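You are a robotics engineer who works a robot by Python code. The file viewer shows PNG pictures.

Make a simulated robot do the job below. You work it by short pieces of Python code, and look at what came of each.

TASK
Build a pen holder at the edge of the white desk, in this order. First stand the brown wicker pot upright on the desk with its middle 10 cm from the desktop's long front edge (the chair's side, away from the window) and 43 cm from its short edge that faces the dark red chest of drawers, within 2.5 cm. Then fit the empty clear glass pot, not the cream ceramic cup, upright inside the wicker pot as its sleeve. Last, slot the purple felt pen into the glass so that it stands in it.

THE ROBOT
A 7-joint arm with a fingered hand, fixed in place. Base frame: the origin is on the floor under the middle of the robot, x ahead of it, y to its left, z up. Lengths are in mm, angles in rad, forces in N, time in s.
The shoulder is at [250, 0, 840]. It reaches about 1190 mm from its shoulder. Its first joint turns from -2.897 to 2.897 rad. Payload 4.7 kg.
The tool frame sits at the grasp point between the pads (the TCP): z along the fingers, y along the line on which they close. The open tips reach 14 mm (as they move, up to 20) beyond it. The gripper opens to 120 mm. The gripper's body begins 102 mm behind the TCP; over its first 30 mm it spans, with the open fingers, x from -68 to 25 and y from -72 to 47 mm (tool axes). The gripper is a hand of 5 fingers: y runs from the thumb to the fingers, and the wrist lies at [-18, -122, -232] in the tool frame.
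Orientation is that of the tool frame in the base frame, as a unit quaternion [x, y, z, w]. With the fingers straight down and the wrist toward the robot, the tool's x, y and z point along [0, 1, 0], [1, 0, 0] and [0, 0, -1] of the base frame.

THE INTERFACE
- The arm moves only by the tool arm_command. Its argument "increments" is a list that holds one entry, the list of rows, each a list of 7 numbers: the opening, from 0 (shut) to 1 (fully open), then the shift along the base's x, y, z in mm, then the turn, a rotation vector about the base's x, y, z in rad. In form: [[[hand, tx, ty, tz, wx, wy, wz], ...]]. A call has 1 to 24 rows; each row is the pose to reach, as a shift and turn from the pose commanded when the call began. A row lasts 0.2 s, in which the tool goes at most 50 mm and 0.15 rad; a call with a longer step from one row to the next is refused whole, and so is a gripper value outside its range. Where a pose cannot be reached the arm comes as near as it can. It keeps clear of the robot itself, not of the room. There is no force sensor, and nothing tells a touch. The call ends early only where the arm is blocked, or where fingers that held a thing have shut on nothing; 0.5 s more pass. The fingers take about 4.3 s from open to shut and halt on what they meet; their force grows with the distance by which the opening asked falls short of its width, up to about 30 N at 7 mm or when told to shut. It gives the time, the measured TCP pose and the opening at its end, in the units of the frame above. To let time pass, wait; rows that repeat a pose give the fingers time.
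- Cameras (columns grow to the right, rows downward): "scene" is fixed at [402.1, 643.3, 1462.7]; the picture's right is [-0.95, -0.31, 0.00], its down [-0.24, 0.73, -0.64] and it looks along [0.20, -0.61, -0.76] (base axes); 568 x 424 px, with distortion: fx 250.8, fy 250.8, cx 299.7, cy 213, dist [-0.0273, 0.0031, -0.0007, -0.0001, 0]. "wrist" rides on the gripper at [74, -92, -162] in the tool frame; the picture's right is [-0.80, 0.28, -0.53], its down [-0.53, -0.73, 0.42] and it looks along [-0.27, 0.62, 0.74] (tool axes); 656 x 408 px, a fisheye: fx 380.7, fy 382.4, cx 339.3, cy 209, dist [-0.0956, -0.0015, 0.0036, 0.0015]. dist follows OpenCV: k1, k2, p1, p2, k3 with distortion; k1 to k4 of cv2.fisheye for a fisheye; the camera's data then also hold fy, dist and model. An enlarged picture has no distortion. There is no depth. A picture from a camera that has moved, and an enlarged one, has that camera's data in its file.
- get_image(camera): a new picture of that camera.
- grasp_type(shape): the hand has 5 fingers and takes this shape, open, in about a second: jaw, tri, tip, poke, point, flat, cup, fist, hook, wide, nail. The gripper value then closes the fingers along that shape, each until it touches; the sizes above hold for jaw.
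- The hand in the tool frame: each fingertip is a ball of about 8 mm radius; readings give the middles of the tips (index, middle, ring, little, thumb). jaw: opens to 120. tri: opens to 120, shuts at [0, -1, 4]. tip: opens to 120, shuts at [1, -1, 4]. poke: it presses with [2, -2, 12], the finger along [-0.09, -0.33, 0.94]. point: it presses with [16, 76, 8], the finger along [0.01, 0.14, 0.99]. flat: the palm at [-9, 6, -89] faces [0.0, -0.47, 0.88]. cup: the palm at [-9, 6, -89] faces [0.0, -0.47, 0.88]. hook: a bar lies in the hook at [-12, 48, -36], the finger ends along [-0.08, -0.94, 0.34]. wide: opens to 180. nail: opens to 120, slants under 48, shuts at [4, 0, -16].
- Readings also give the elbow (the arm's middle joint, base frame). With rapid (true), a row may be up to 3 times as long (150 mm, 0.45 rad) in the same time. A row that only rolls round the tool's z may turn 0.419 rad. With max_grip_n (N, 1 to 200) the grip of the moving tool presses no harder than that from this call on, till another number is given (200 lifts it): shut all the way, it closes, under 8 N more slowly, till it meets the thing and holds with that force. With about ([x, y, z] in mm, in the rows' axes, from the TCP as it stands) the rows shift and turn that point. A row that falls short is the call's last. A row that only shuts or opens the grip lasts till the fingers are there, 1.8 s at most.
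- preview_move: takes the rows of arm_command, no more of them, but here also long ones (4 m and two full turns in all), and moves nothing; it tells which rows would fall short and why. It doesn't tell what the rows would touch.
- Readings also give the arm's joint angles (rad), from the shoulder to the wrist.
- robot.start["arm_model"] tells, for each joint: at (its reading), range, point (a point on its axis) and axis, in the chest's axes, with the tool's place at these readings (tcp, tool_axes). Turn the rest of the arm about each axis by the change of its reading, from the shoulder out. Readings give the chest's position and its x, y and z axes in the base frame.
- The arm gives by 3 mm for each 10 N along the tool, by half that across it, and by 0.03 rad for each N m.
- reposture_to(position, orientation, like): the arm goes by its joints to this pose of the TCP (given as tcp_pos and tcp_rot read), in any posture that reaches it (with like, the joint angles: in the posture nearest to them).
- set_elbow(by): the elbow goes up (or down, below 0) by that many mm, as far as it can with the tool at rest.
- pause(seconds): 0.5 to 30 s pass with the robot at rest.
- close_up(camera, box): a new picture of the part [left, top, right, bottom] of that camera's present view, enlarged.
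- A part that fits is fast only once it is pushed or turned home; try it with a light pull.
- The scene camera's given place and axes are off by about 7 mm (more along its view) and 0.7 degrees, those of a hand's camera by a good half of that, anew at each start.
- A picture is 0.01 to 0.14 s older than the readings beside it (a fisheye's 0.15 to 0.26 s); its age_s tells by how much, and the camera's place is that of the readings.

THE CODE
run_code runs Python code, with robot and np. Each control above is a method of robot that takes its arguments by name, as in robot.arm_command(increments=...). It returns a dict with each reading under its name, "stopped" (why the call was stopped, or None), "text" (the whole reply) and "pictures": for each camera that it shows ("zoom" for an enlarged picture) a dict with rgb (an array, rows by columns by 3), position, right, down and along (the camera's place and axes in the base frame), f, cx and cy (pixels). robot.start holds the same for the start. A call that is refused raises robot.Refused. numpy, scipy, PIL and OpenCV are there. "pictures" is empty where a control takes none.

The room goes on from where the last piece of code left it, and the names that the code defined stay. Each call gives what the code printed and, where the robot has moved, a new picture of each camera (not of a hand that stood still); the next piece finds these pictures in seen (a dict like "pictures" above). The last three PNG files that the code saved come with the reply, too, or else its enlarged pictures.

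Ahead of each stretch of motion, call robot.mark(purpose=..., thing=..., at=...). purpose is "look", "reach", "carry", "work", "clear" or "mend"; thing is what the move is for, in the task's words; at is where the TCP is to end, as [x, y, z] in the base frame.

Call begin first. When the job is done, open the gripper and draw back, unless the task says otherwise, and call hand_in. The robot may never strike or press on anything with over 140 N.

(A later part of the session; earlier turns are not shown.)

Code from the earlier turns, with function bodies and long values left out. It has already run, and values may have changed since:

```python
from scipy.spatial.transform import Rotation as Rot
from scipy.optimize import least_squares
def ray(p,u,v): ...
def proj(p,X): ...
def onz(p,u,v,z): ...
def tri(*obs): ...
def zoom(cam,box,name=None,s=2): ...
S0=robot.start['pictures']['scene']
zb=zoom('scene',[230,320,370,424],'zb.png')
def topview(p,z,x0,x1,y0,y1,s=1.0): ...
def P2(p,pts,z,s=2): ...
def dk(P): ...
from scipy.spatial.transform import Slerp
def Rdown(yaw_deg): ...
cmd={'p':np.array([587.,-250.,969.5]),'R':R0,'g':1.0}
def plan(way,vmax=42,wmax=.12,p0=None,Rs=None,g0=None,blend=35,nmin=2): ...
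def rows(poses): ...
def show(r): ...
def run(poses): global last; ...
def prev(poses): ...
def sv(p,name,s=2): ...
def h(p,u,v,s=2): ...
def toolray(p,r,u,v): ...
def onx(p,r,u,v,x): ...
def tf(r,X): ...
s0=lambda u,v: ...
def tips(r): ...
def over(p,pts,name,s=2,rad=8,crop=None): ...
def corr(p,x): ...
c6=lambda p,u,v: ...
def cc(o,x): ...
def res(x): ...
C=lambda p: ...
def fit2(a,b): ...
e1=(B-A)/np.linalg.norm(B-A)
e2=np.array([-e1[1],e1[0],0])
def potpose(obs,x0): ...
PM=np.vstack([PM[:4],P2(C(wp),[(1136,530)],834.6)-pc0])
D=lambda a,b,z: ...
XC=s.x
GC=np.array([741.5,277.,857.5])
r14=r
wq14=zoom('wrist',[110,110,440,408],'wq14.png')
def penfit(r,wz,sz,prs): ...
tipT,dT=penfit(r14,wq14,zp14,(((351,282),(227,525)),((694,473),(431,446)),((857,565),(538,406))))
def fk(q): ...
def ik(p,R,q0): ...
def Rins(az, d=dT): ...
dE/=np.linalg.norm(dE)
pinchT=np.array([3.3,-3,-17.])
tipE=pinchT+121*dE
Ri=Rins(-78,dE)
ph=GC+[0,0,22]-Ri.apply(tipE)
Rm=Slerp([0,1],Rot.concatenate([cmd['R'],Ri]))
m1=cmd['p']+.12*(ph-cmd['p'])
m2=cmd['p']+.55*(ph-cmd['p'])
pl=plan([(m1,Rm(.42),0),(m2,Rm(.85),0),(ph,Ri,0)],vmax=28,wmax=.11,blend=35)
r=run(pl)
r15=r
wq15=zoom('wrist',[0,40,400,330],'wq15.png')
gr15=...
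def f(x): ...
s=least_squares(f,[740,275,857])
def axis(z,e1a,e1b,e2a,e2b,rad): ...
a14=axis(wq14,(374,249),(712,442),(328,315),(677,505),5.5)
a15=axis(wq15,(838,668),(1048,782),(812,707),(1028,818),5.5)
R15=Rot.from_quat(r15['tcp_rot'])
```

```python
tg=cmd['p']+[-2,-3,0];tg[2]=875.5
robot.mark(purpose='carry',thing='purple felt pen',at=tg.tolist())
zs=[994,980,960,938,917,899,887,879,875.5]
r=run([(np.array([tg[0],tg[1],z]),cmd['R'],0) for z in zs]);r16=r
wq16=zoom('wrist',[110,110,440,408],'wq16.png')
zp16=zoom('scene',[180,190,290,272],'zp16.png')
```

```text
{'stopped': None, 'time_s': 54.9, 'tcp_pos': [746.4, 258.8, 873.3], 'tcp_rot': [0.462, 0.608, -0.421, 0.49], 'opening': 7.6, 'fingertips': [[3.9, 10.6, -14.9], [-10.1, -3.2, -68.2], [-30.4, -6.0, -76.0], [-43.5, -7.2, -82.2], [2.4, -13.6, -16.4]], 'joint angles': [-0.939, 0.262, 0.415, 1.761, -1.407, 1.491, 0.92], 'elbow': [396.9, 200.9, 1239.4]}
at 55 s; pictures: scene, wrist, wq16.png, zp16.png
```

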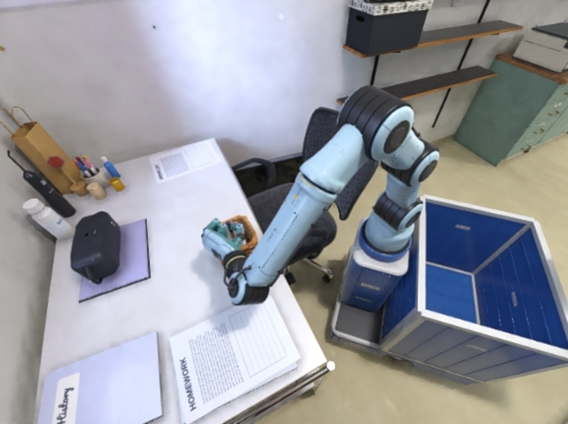

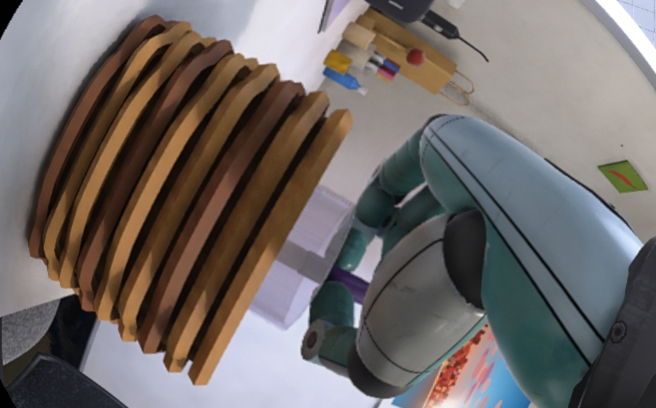

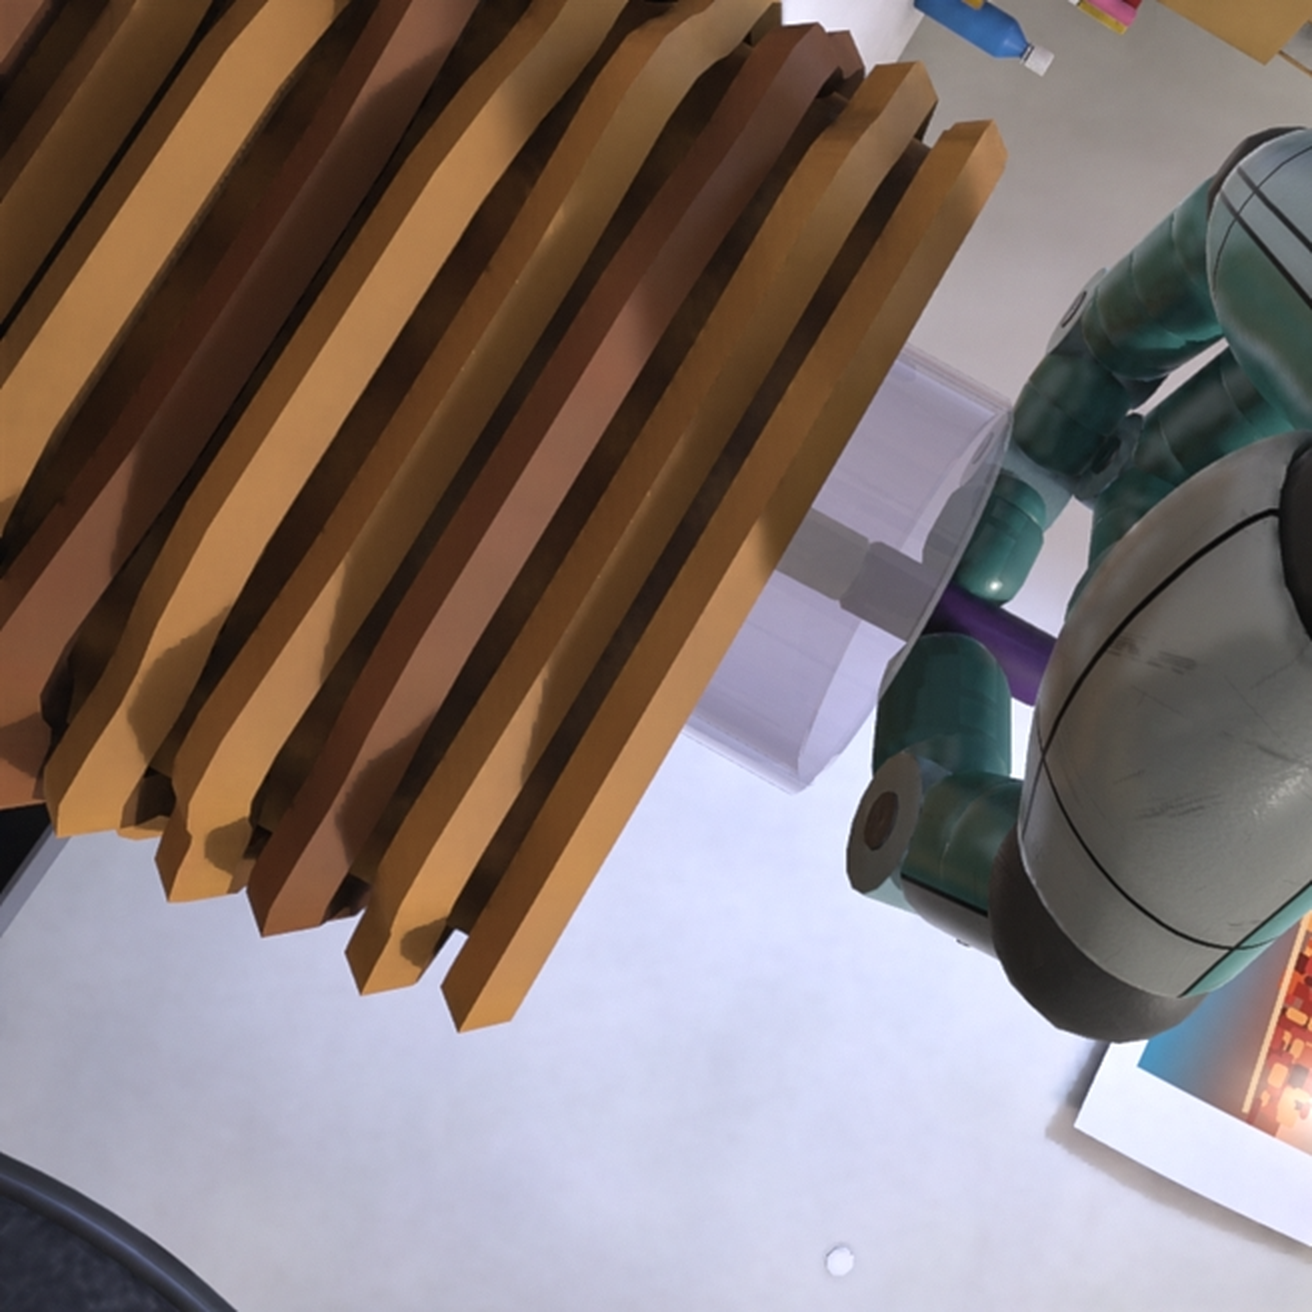

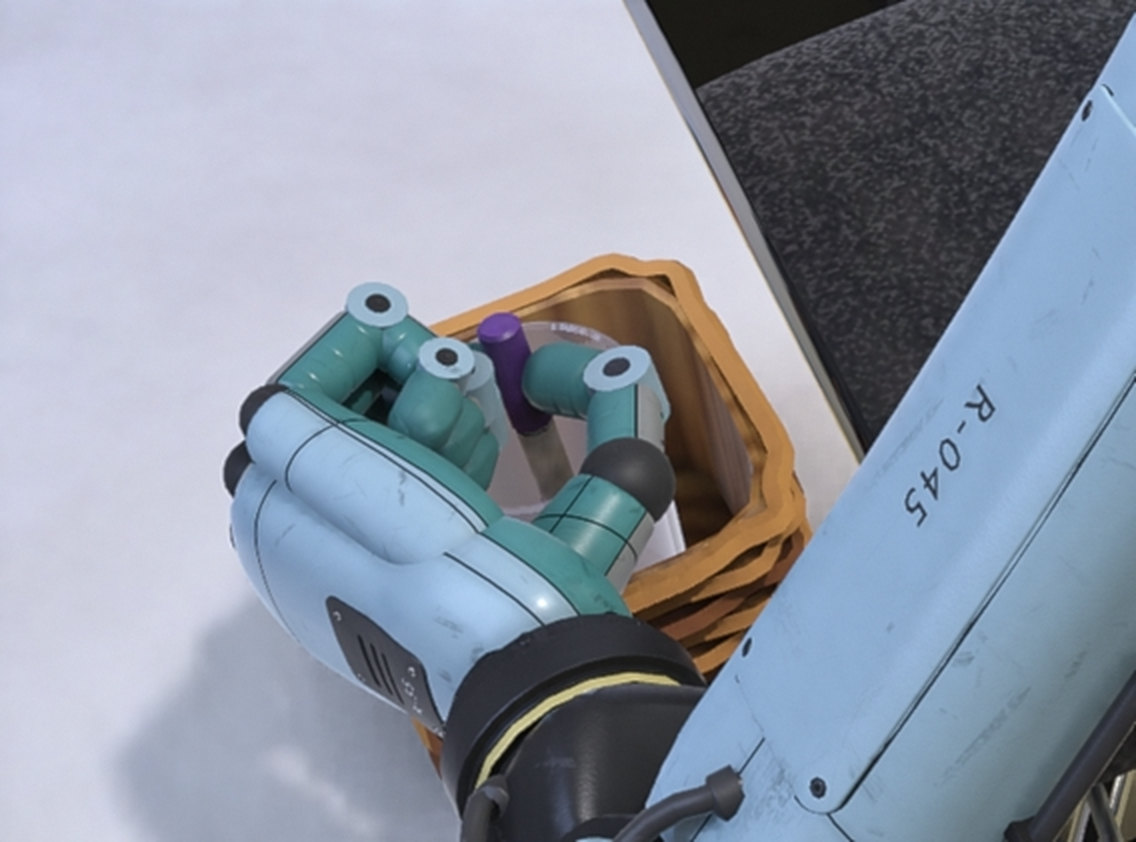

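```python
end=np.array([630,175,1000.])
robot.mark(purpose='clear',thing='purple felt pen',at=end.tolist())
r=run([(cmd['p'],cmd['R'],.26)])
pl=plan([(cmd['p']+[0,0,70],None,.5),(end,None,1.)],vmax=19,blend=22);print(len(pl))
r=run(pl);r17=r
zp17=zoom('scene',[190,195,290,275],'zp17.png')
wq17=zoom('wrist',[40,0,400,220],'wq17.png')
S9=robot.get_image(camera='scene')['pictures']['scene']
sv(np.hstack([S0['rgb'][90:,:340],S9['rgb'][90:,:340]]),'cmp.png')
```

```text
{'stopped': None, 'time_s': 56.6, 'tcp_pos': [746.4, 259.0, 873.5], 'tcp_rot': [0.462, 0.608, -0.421, 0.49], 'opening': 32.1, 'fingertips': [[2.4, 24.9, -15.2], [-10.4, -5.1, -56.5], [-30.2, -9.4, -67.1], [-44.0, -8.5, -74.0], [2.6, -24.6, -15.9]], 'joint angles': [-0.939, 0.262, 0.415, 1.759, -1.407, 1.491, 0.92], 'elbow': [396.9, 200.9, 1239.4]}
14
{'stopped': None, 'time_s': 60.0, 'tcp_pos': [631.2, 177.1, 999.2], 'tcp_rot': [0.462, 0.608, -0.421, 0.49], 'opening': 109.2, 'fingertips': [[-0.2, 63.6, 4.4], [-10.5, -4.9, -56.1], [-30.0, -9.1, -66.6], [-44.0, -8.5, -74.0], [-0.2, -64.1, 3.0]], 'joint angles': [-1.045, -0.122, 0.365, 2.028, -1.328, 1.597, 0.771], 'elbow': [288.7, 61.1, 1305.0]}
at 60 s; pictures: scene, wrist, zp17.png, wq17.png, cmp.png
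```

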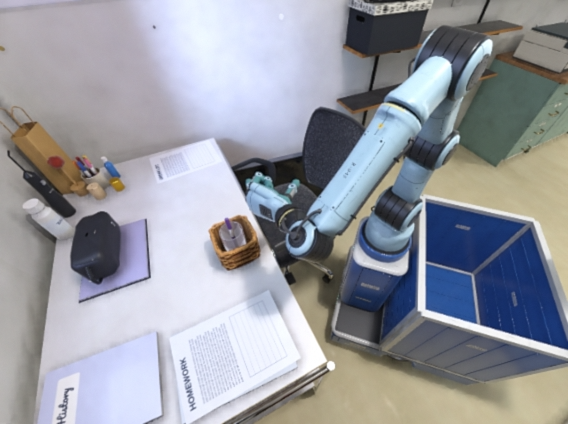

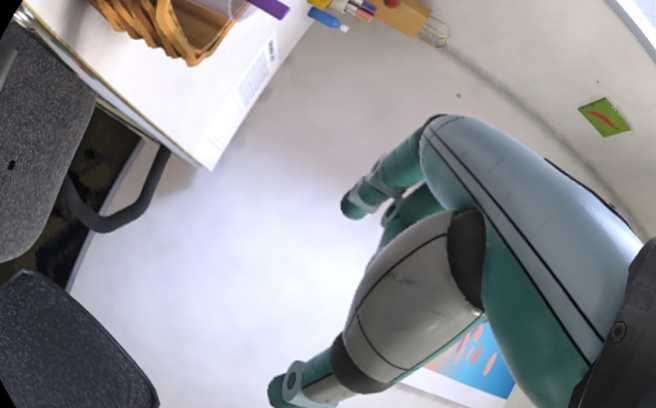

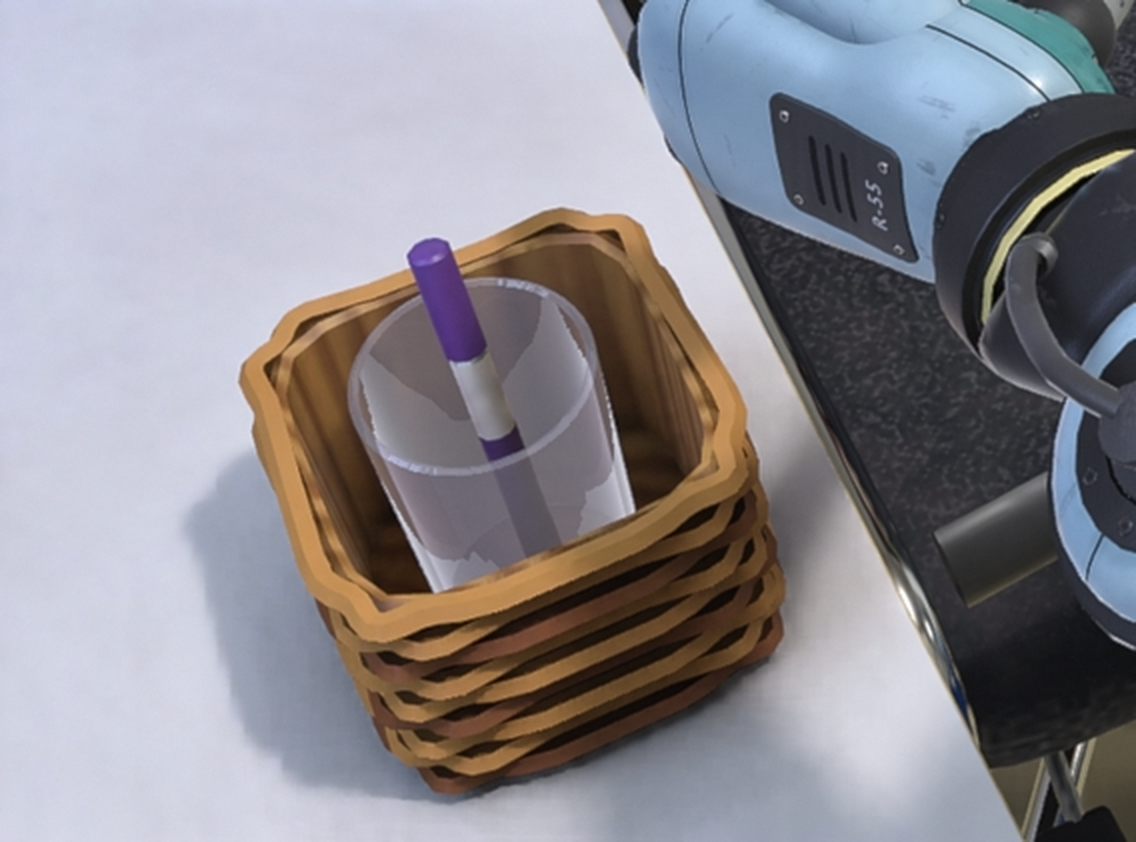

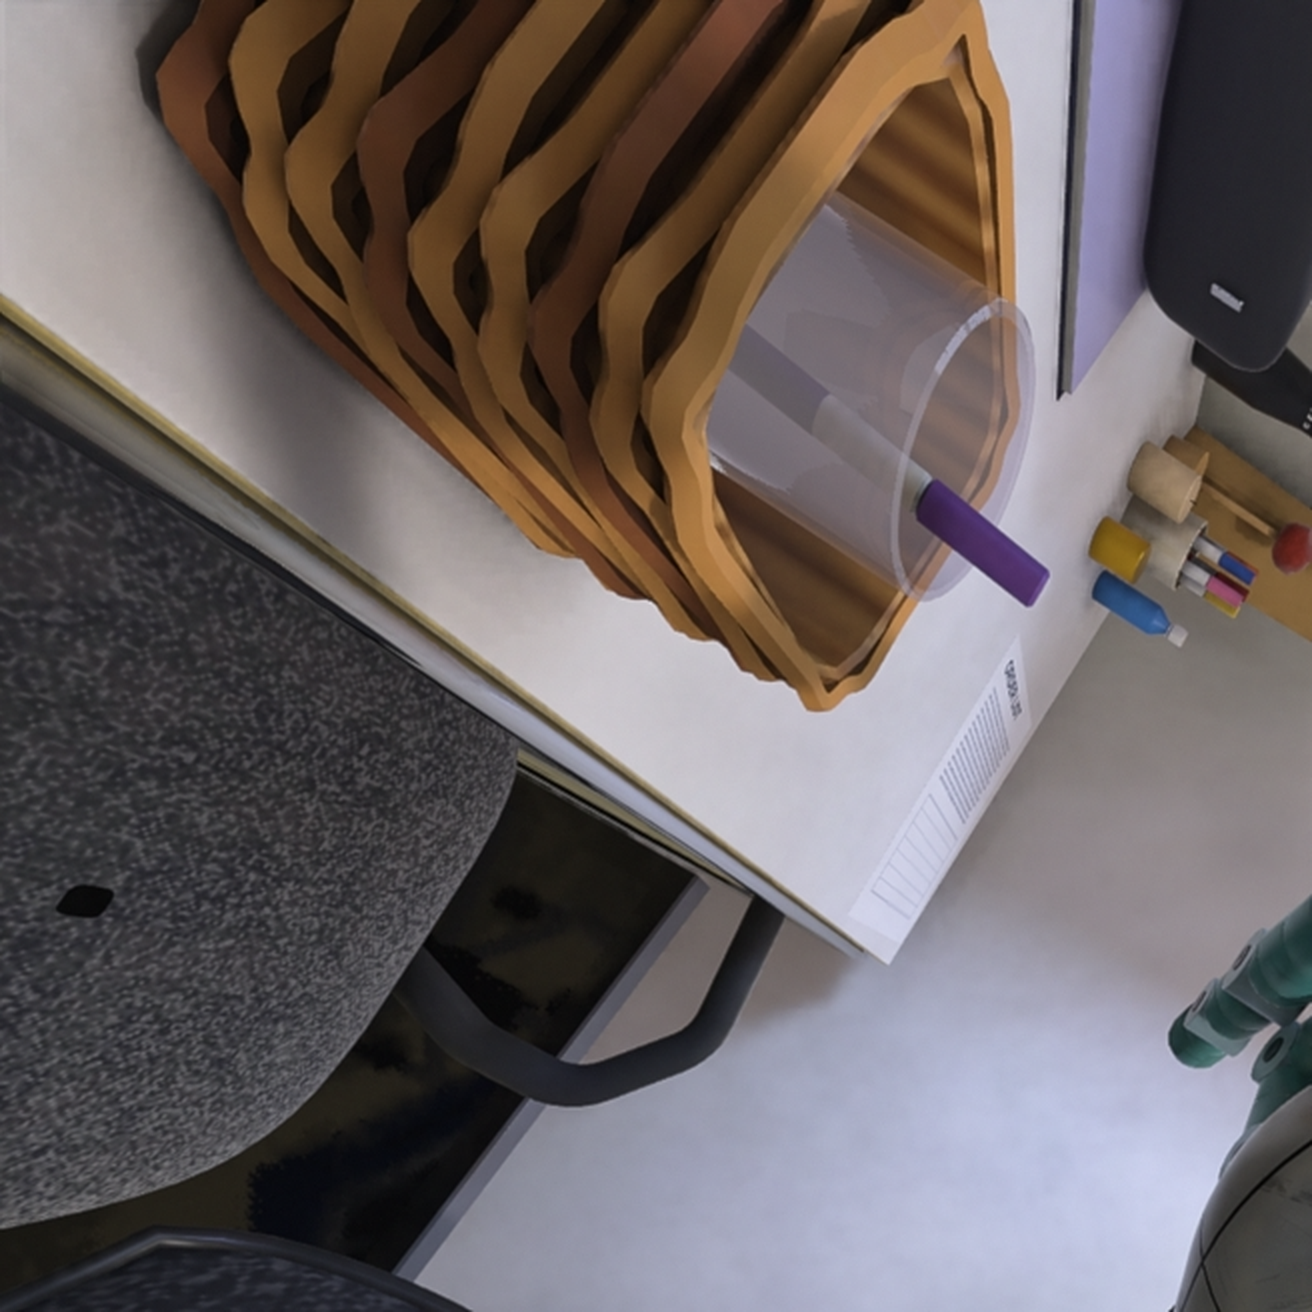

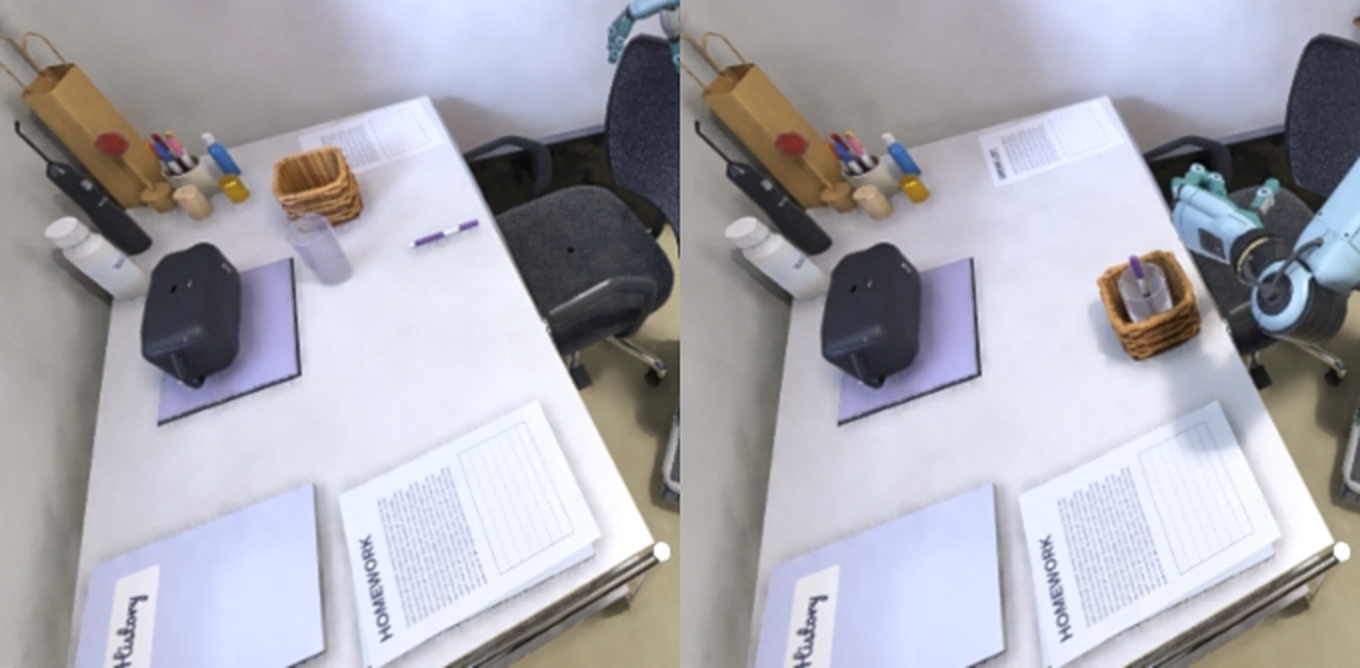

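```python
Q=P2(C(zp17),[(379,613),(266,367),(616,230)],834.8);th,F=fit2(PM[:3],Q);PC=np.r_[F([0,0])[0],733.5]
A=P2(C(zb),[(780,329)],733.5)[0];ed=P2(C(zp17),[(1022,840),(850,490),(600,0)],733.5)
print('from short edge',(PC-A)@e1,'from front edge',(PC-ed)@e2)
a=tri(cc(h(zp17,428,253),XC),cc(h(wq17,1040,588),XC));b=tri(cc(h(zp17,497,424),XC),cc(h(wq17,822,413),XC));d=a[0]-b[0]
print(a,b,'lean',np.degrees(np.arccos(d[2]/np.linalg.norm(d))))
```

```text
from short edge 426.8504965581083 from front edge [ 99.804 101.53  101.382]
(array([761.009, 256.167, 884.349]), [2.5, 2.5]) (array([749.01 , 266.737, 815.806]), [1.6, 1.6]) lean 13.131559484418938
at 60 s; pictures: none, as the robot has not moved
```

Request:
hand_in()

```text
Handed in.
```

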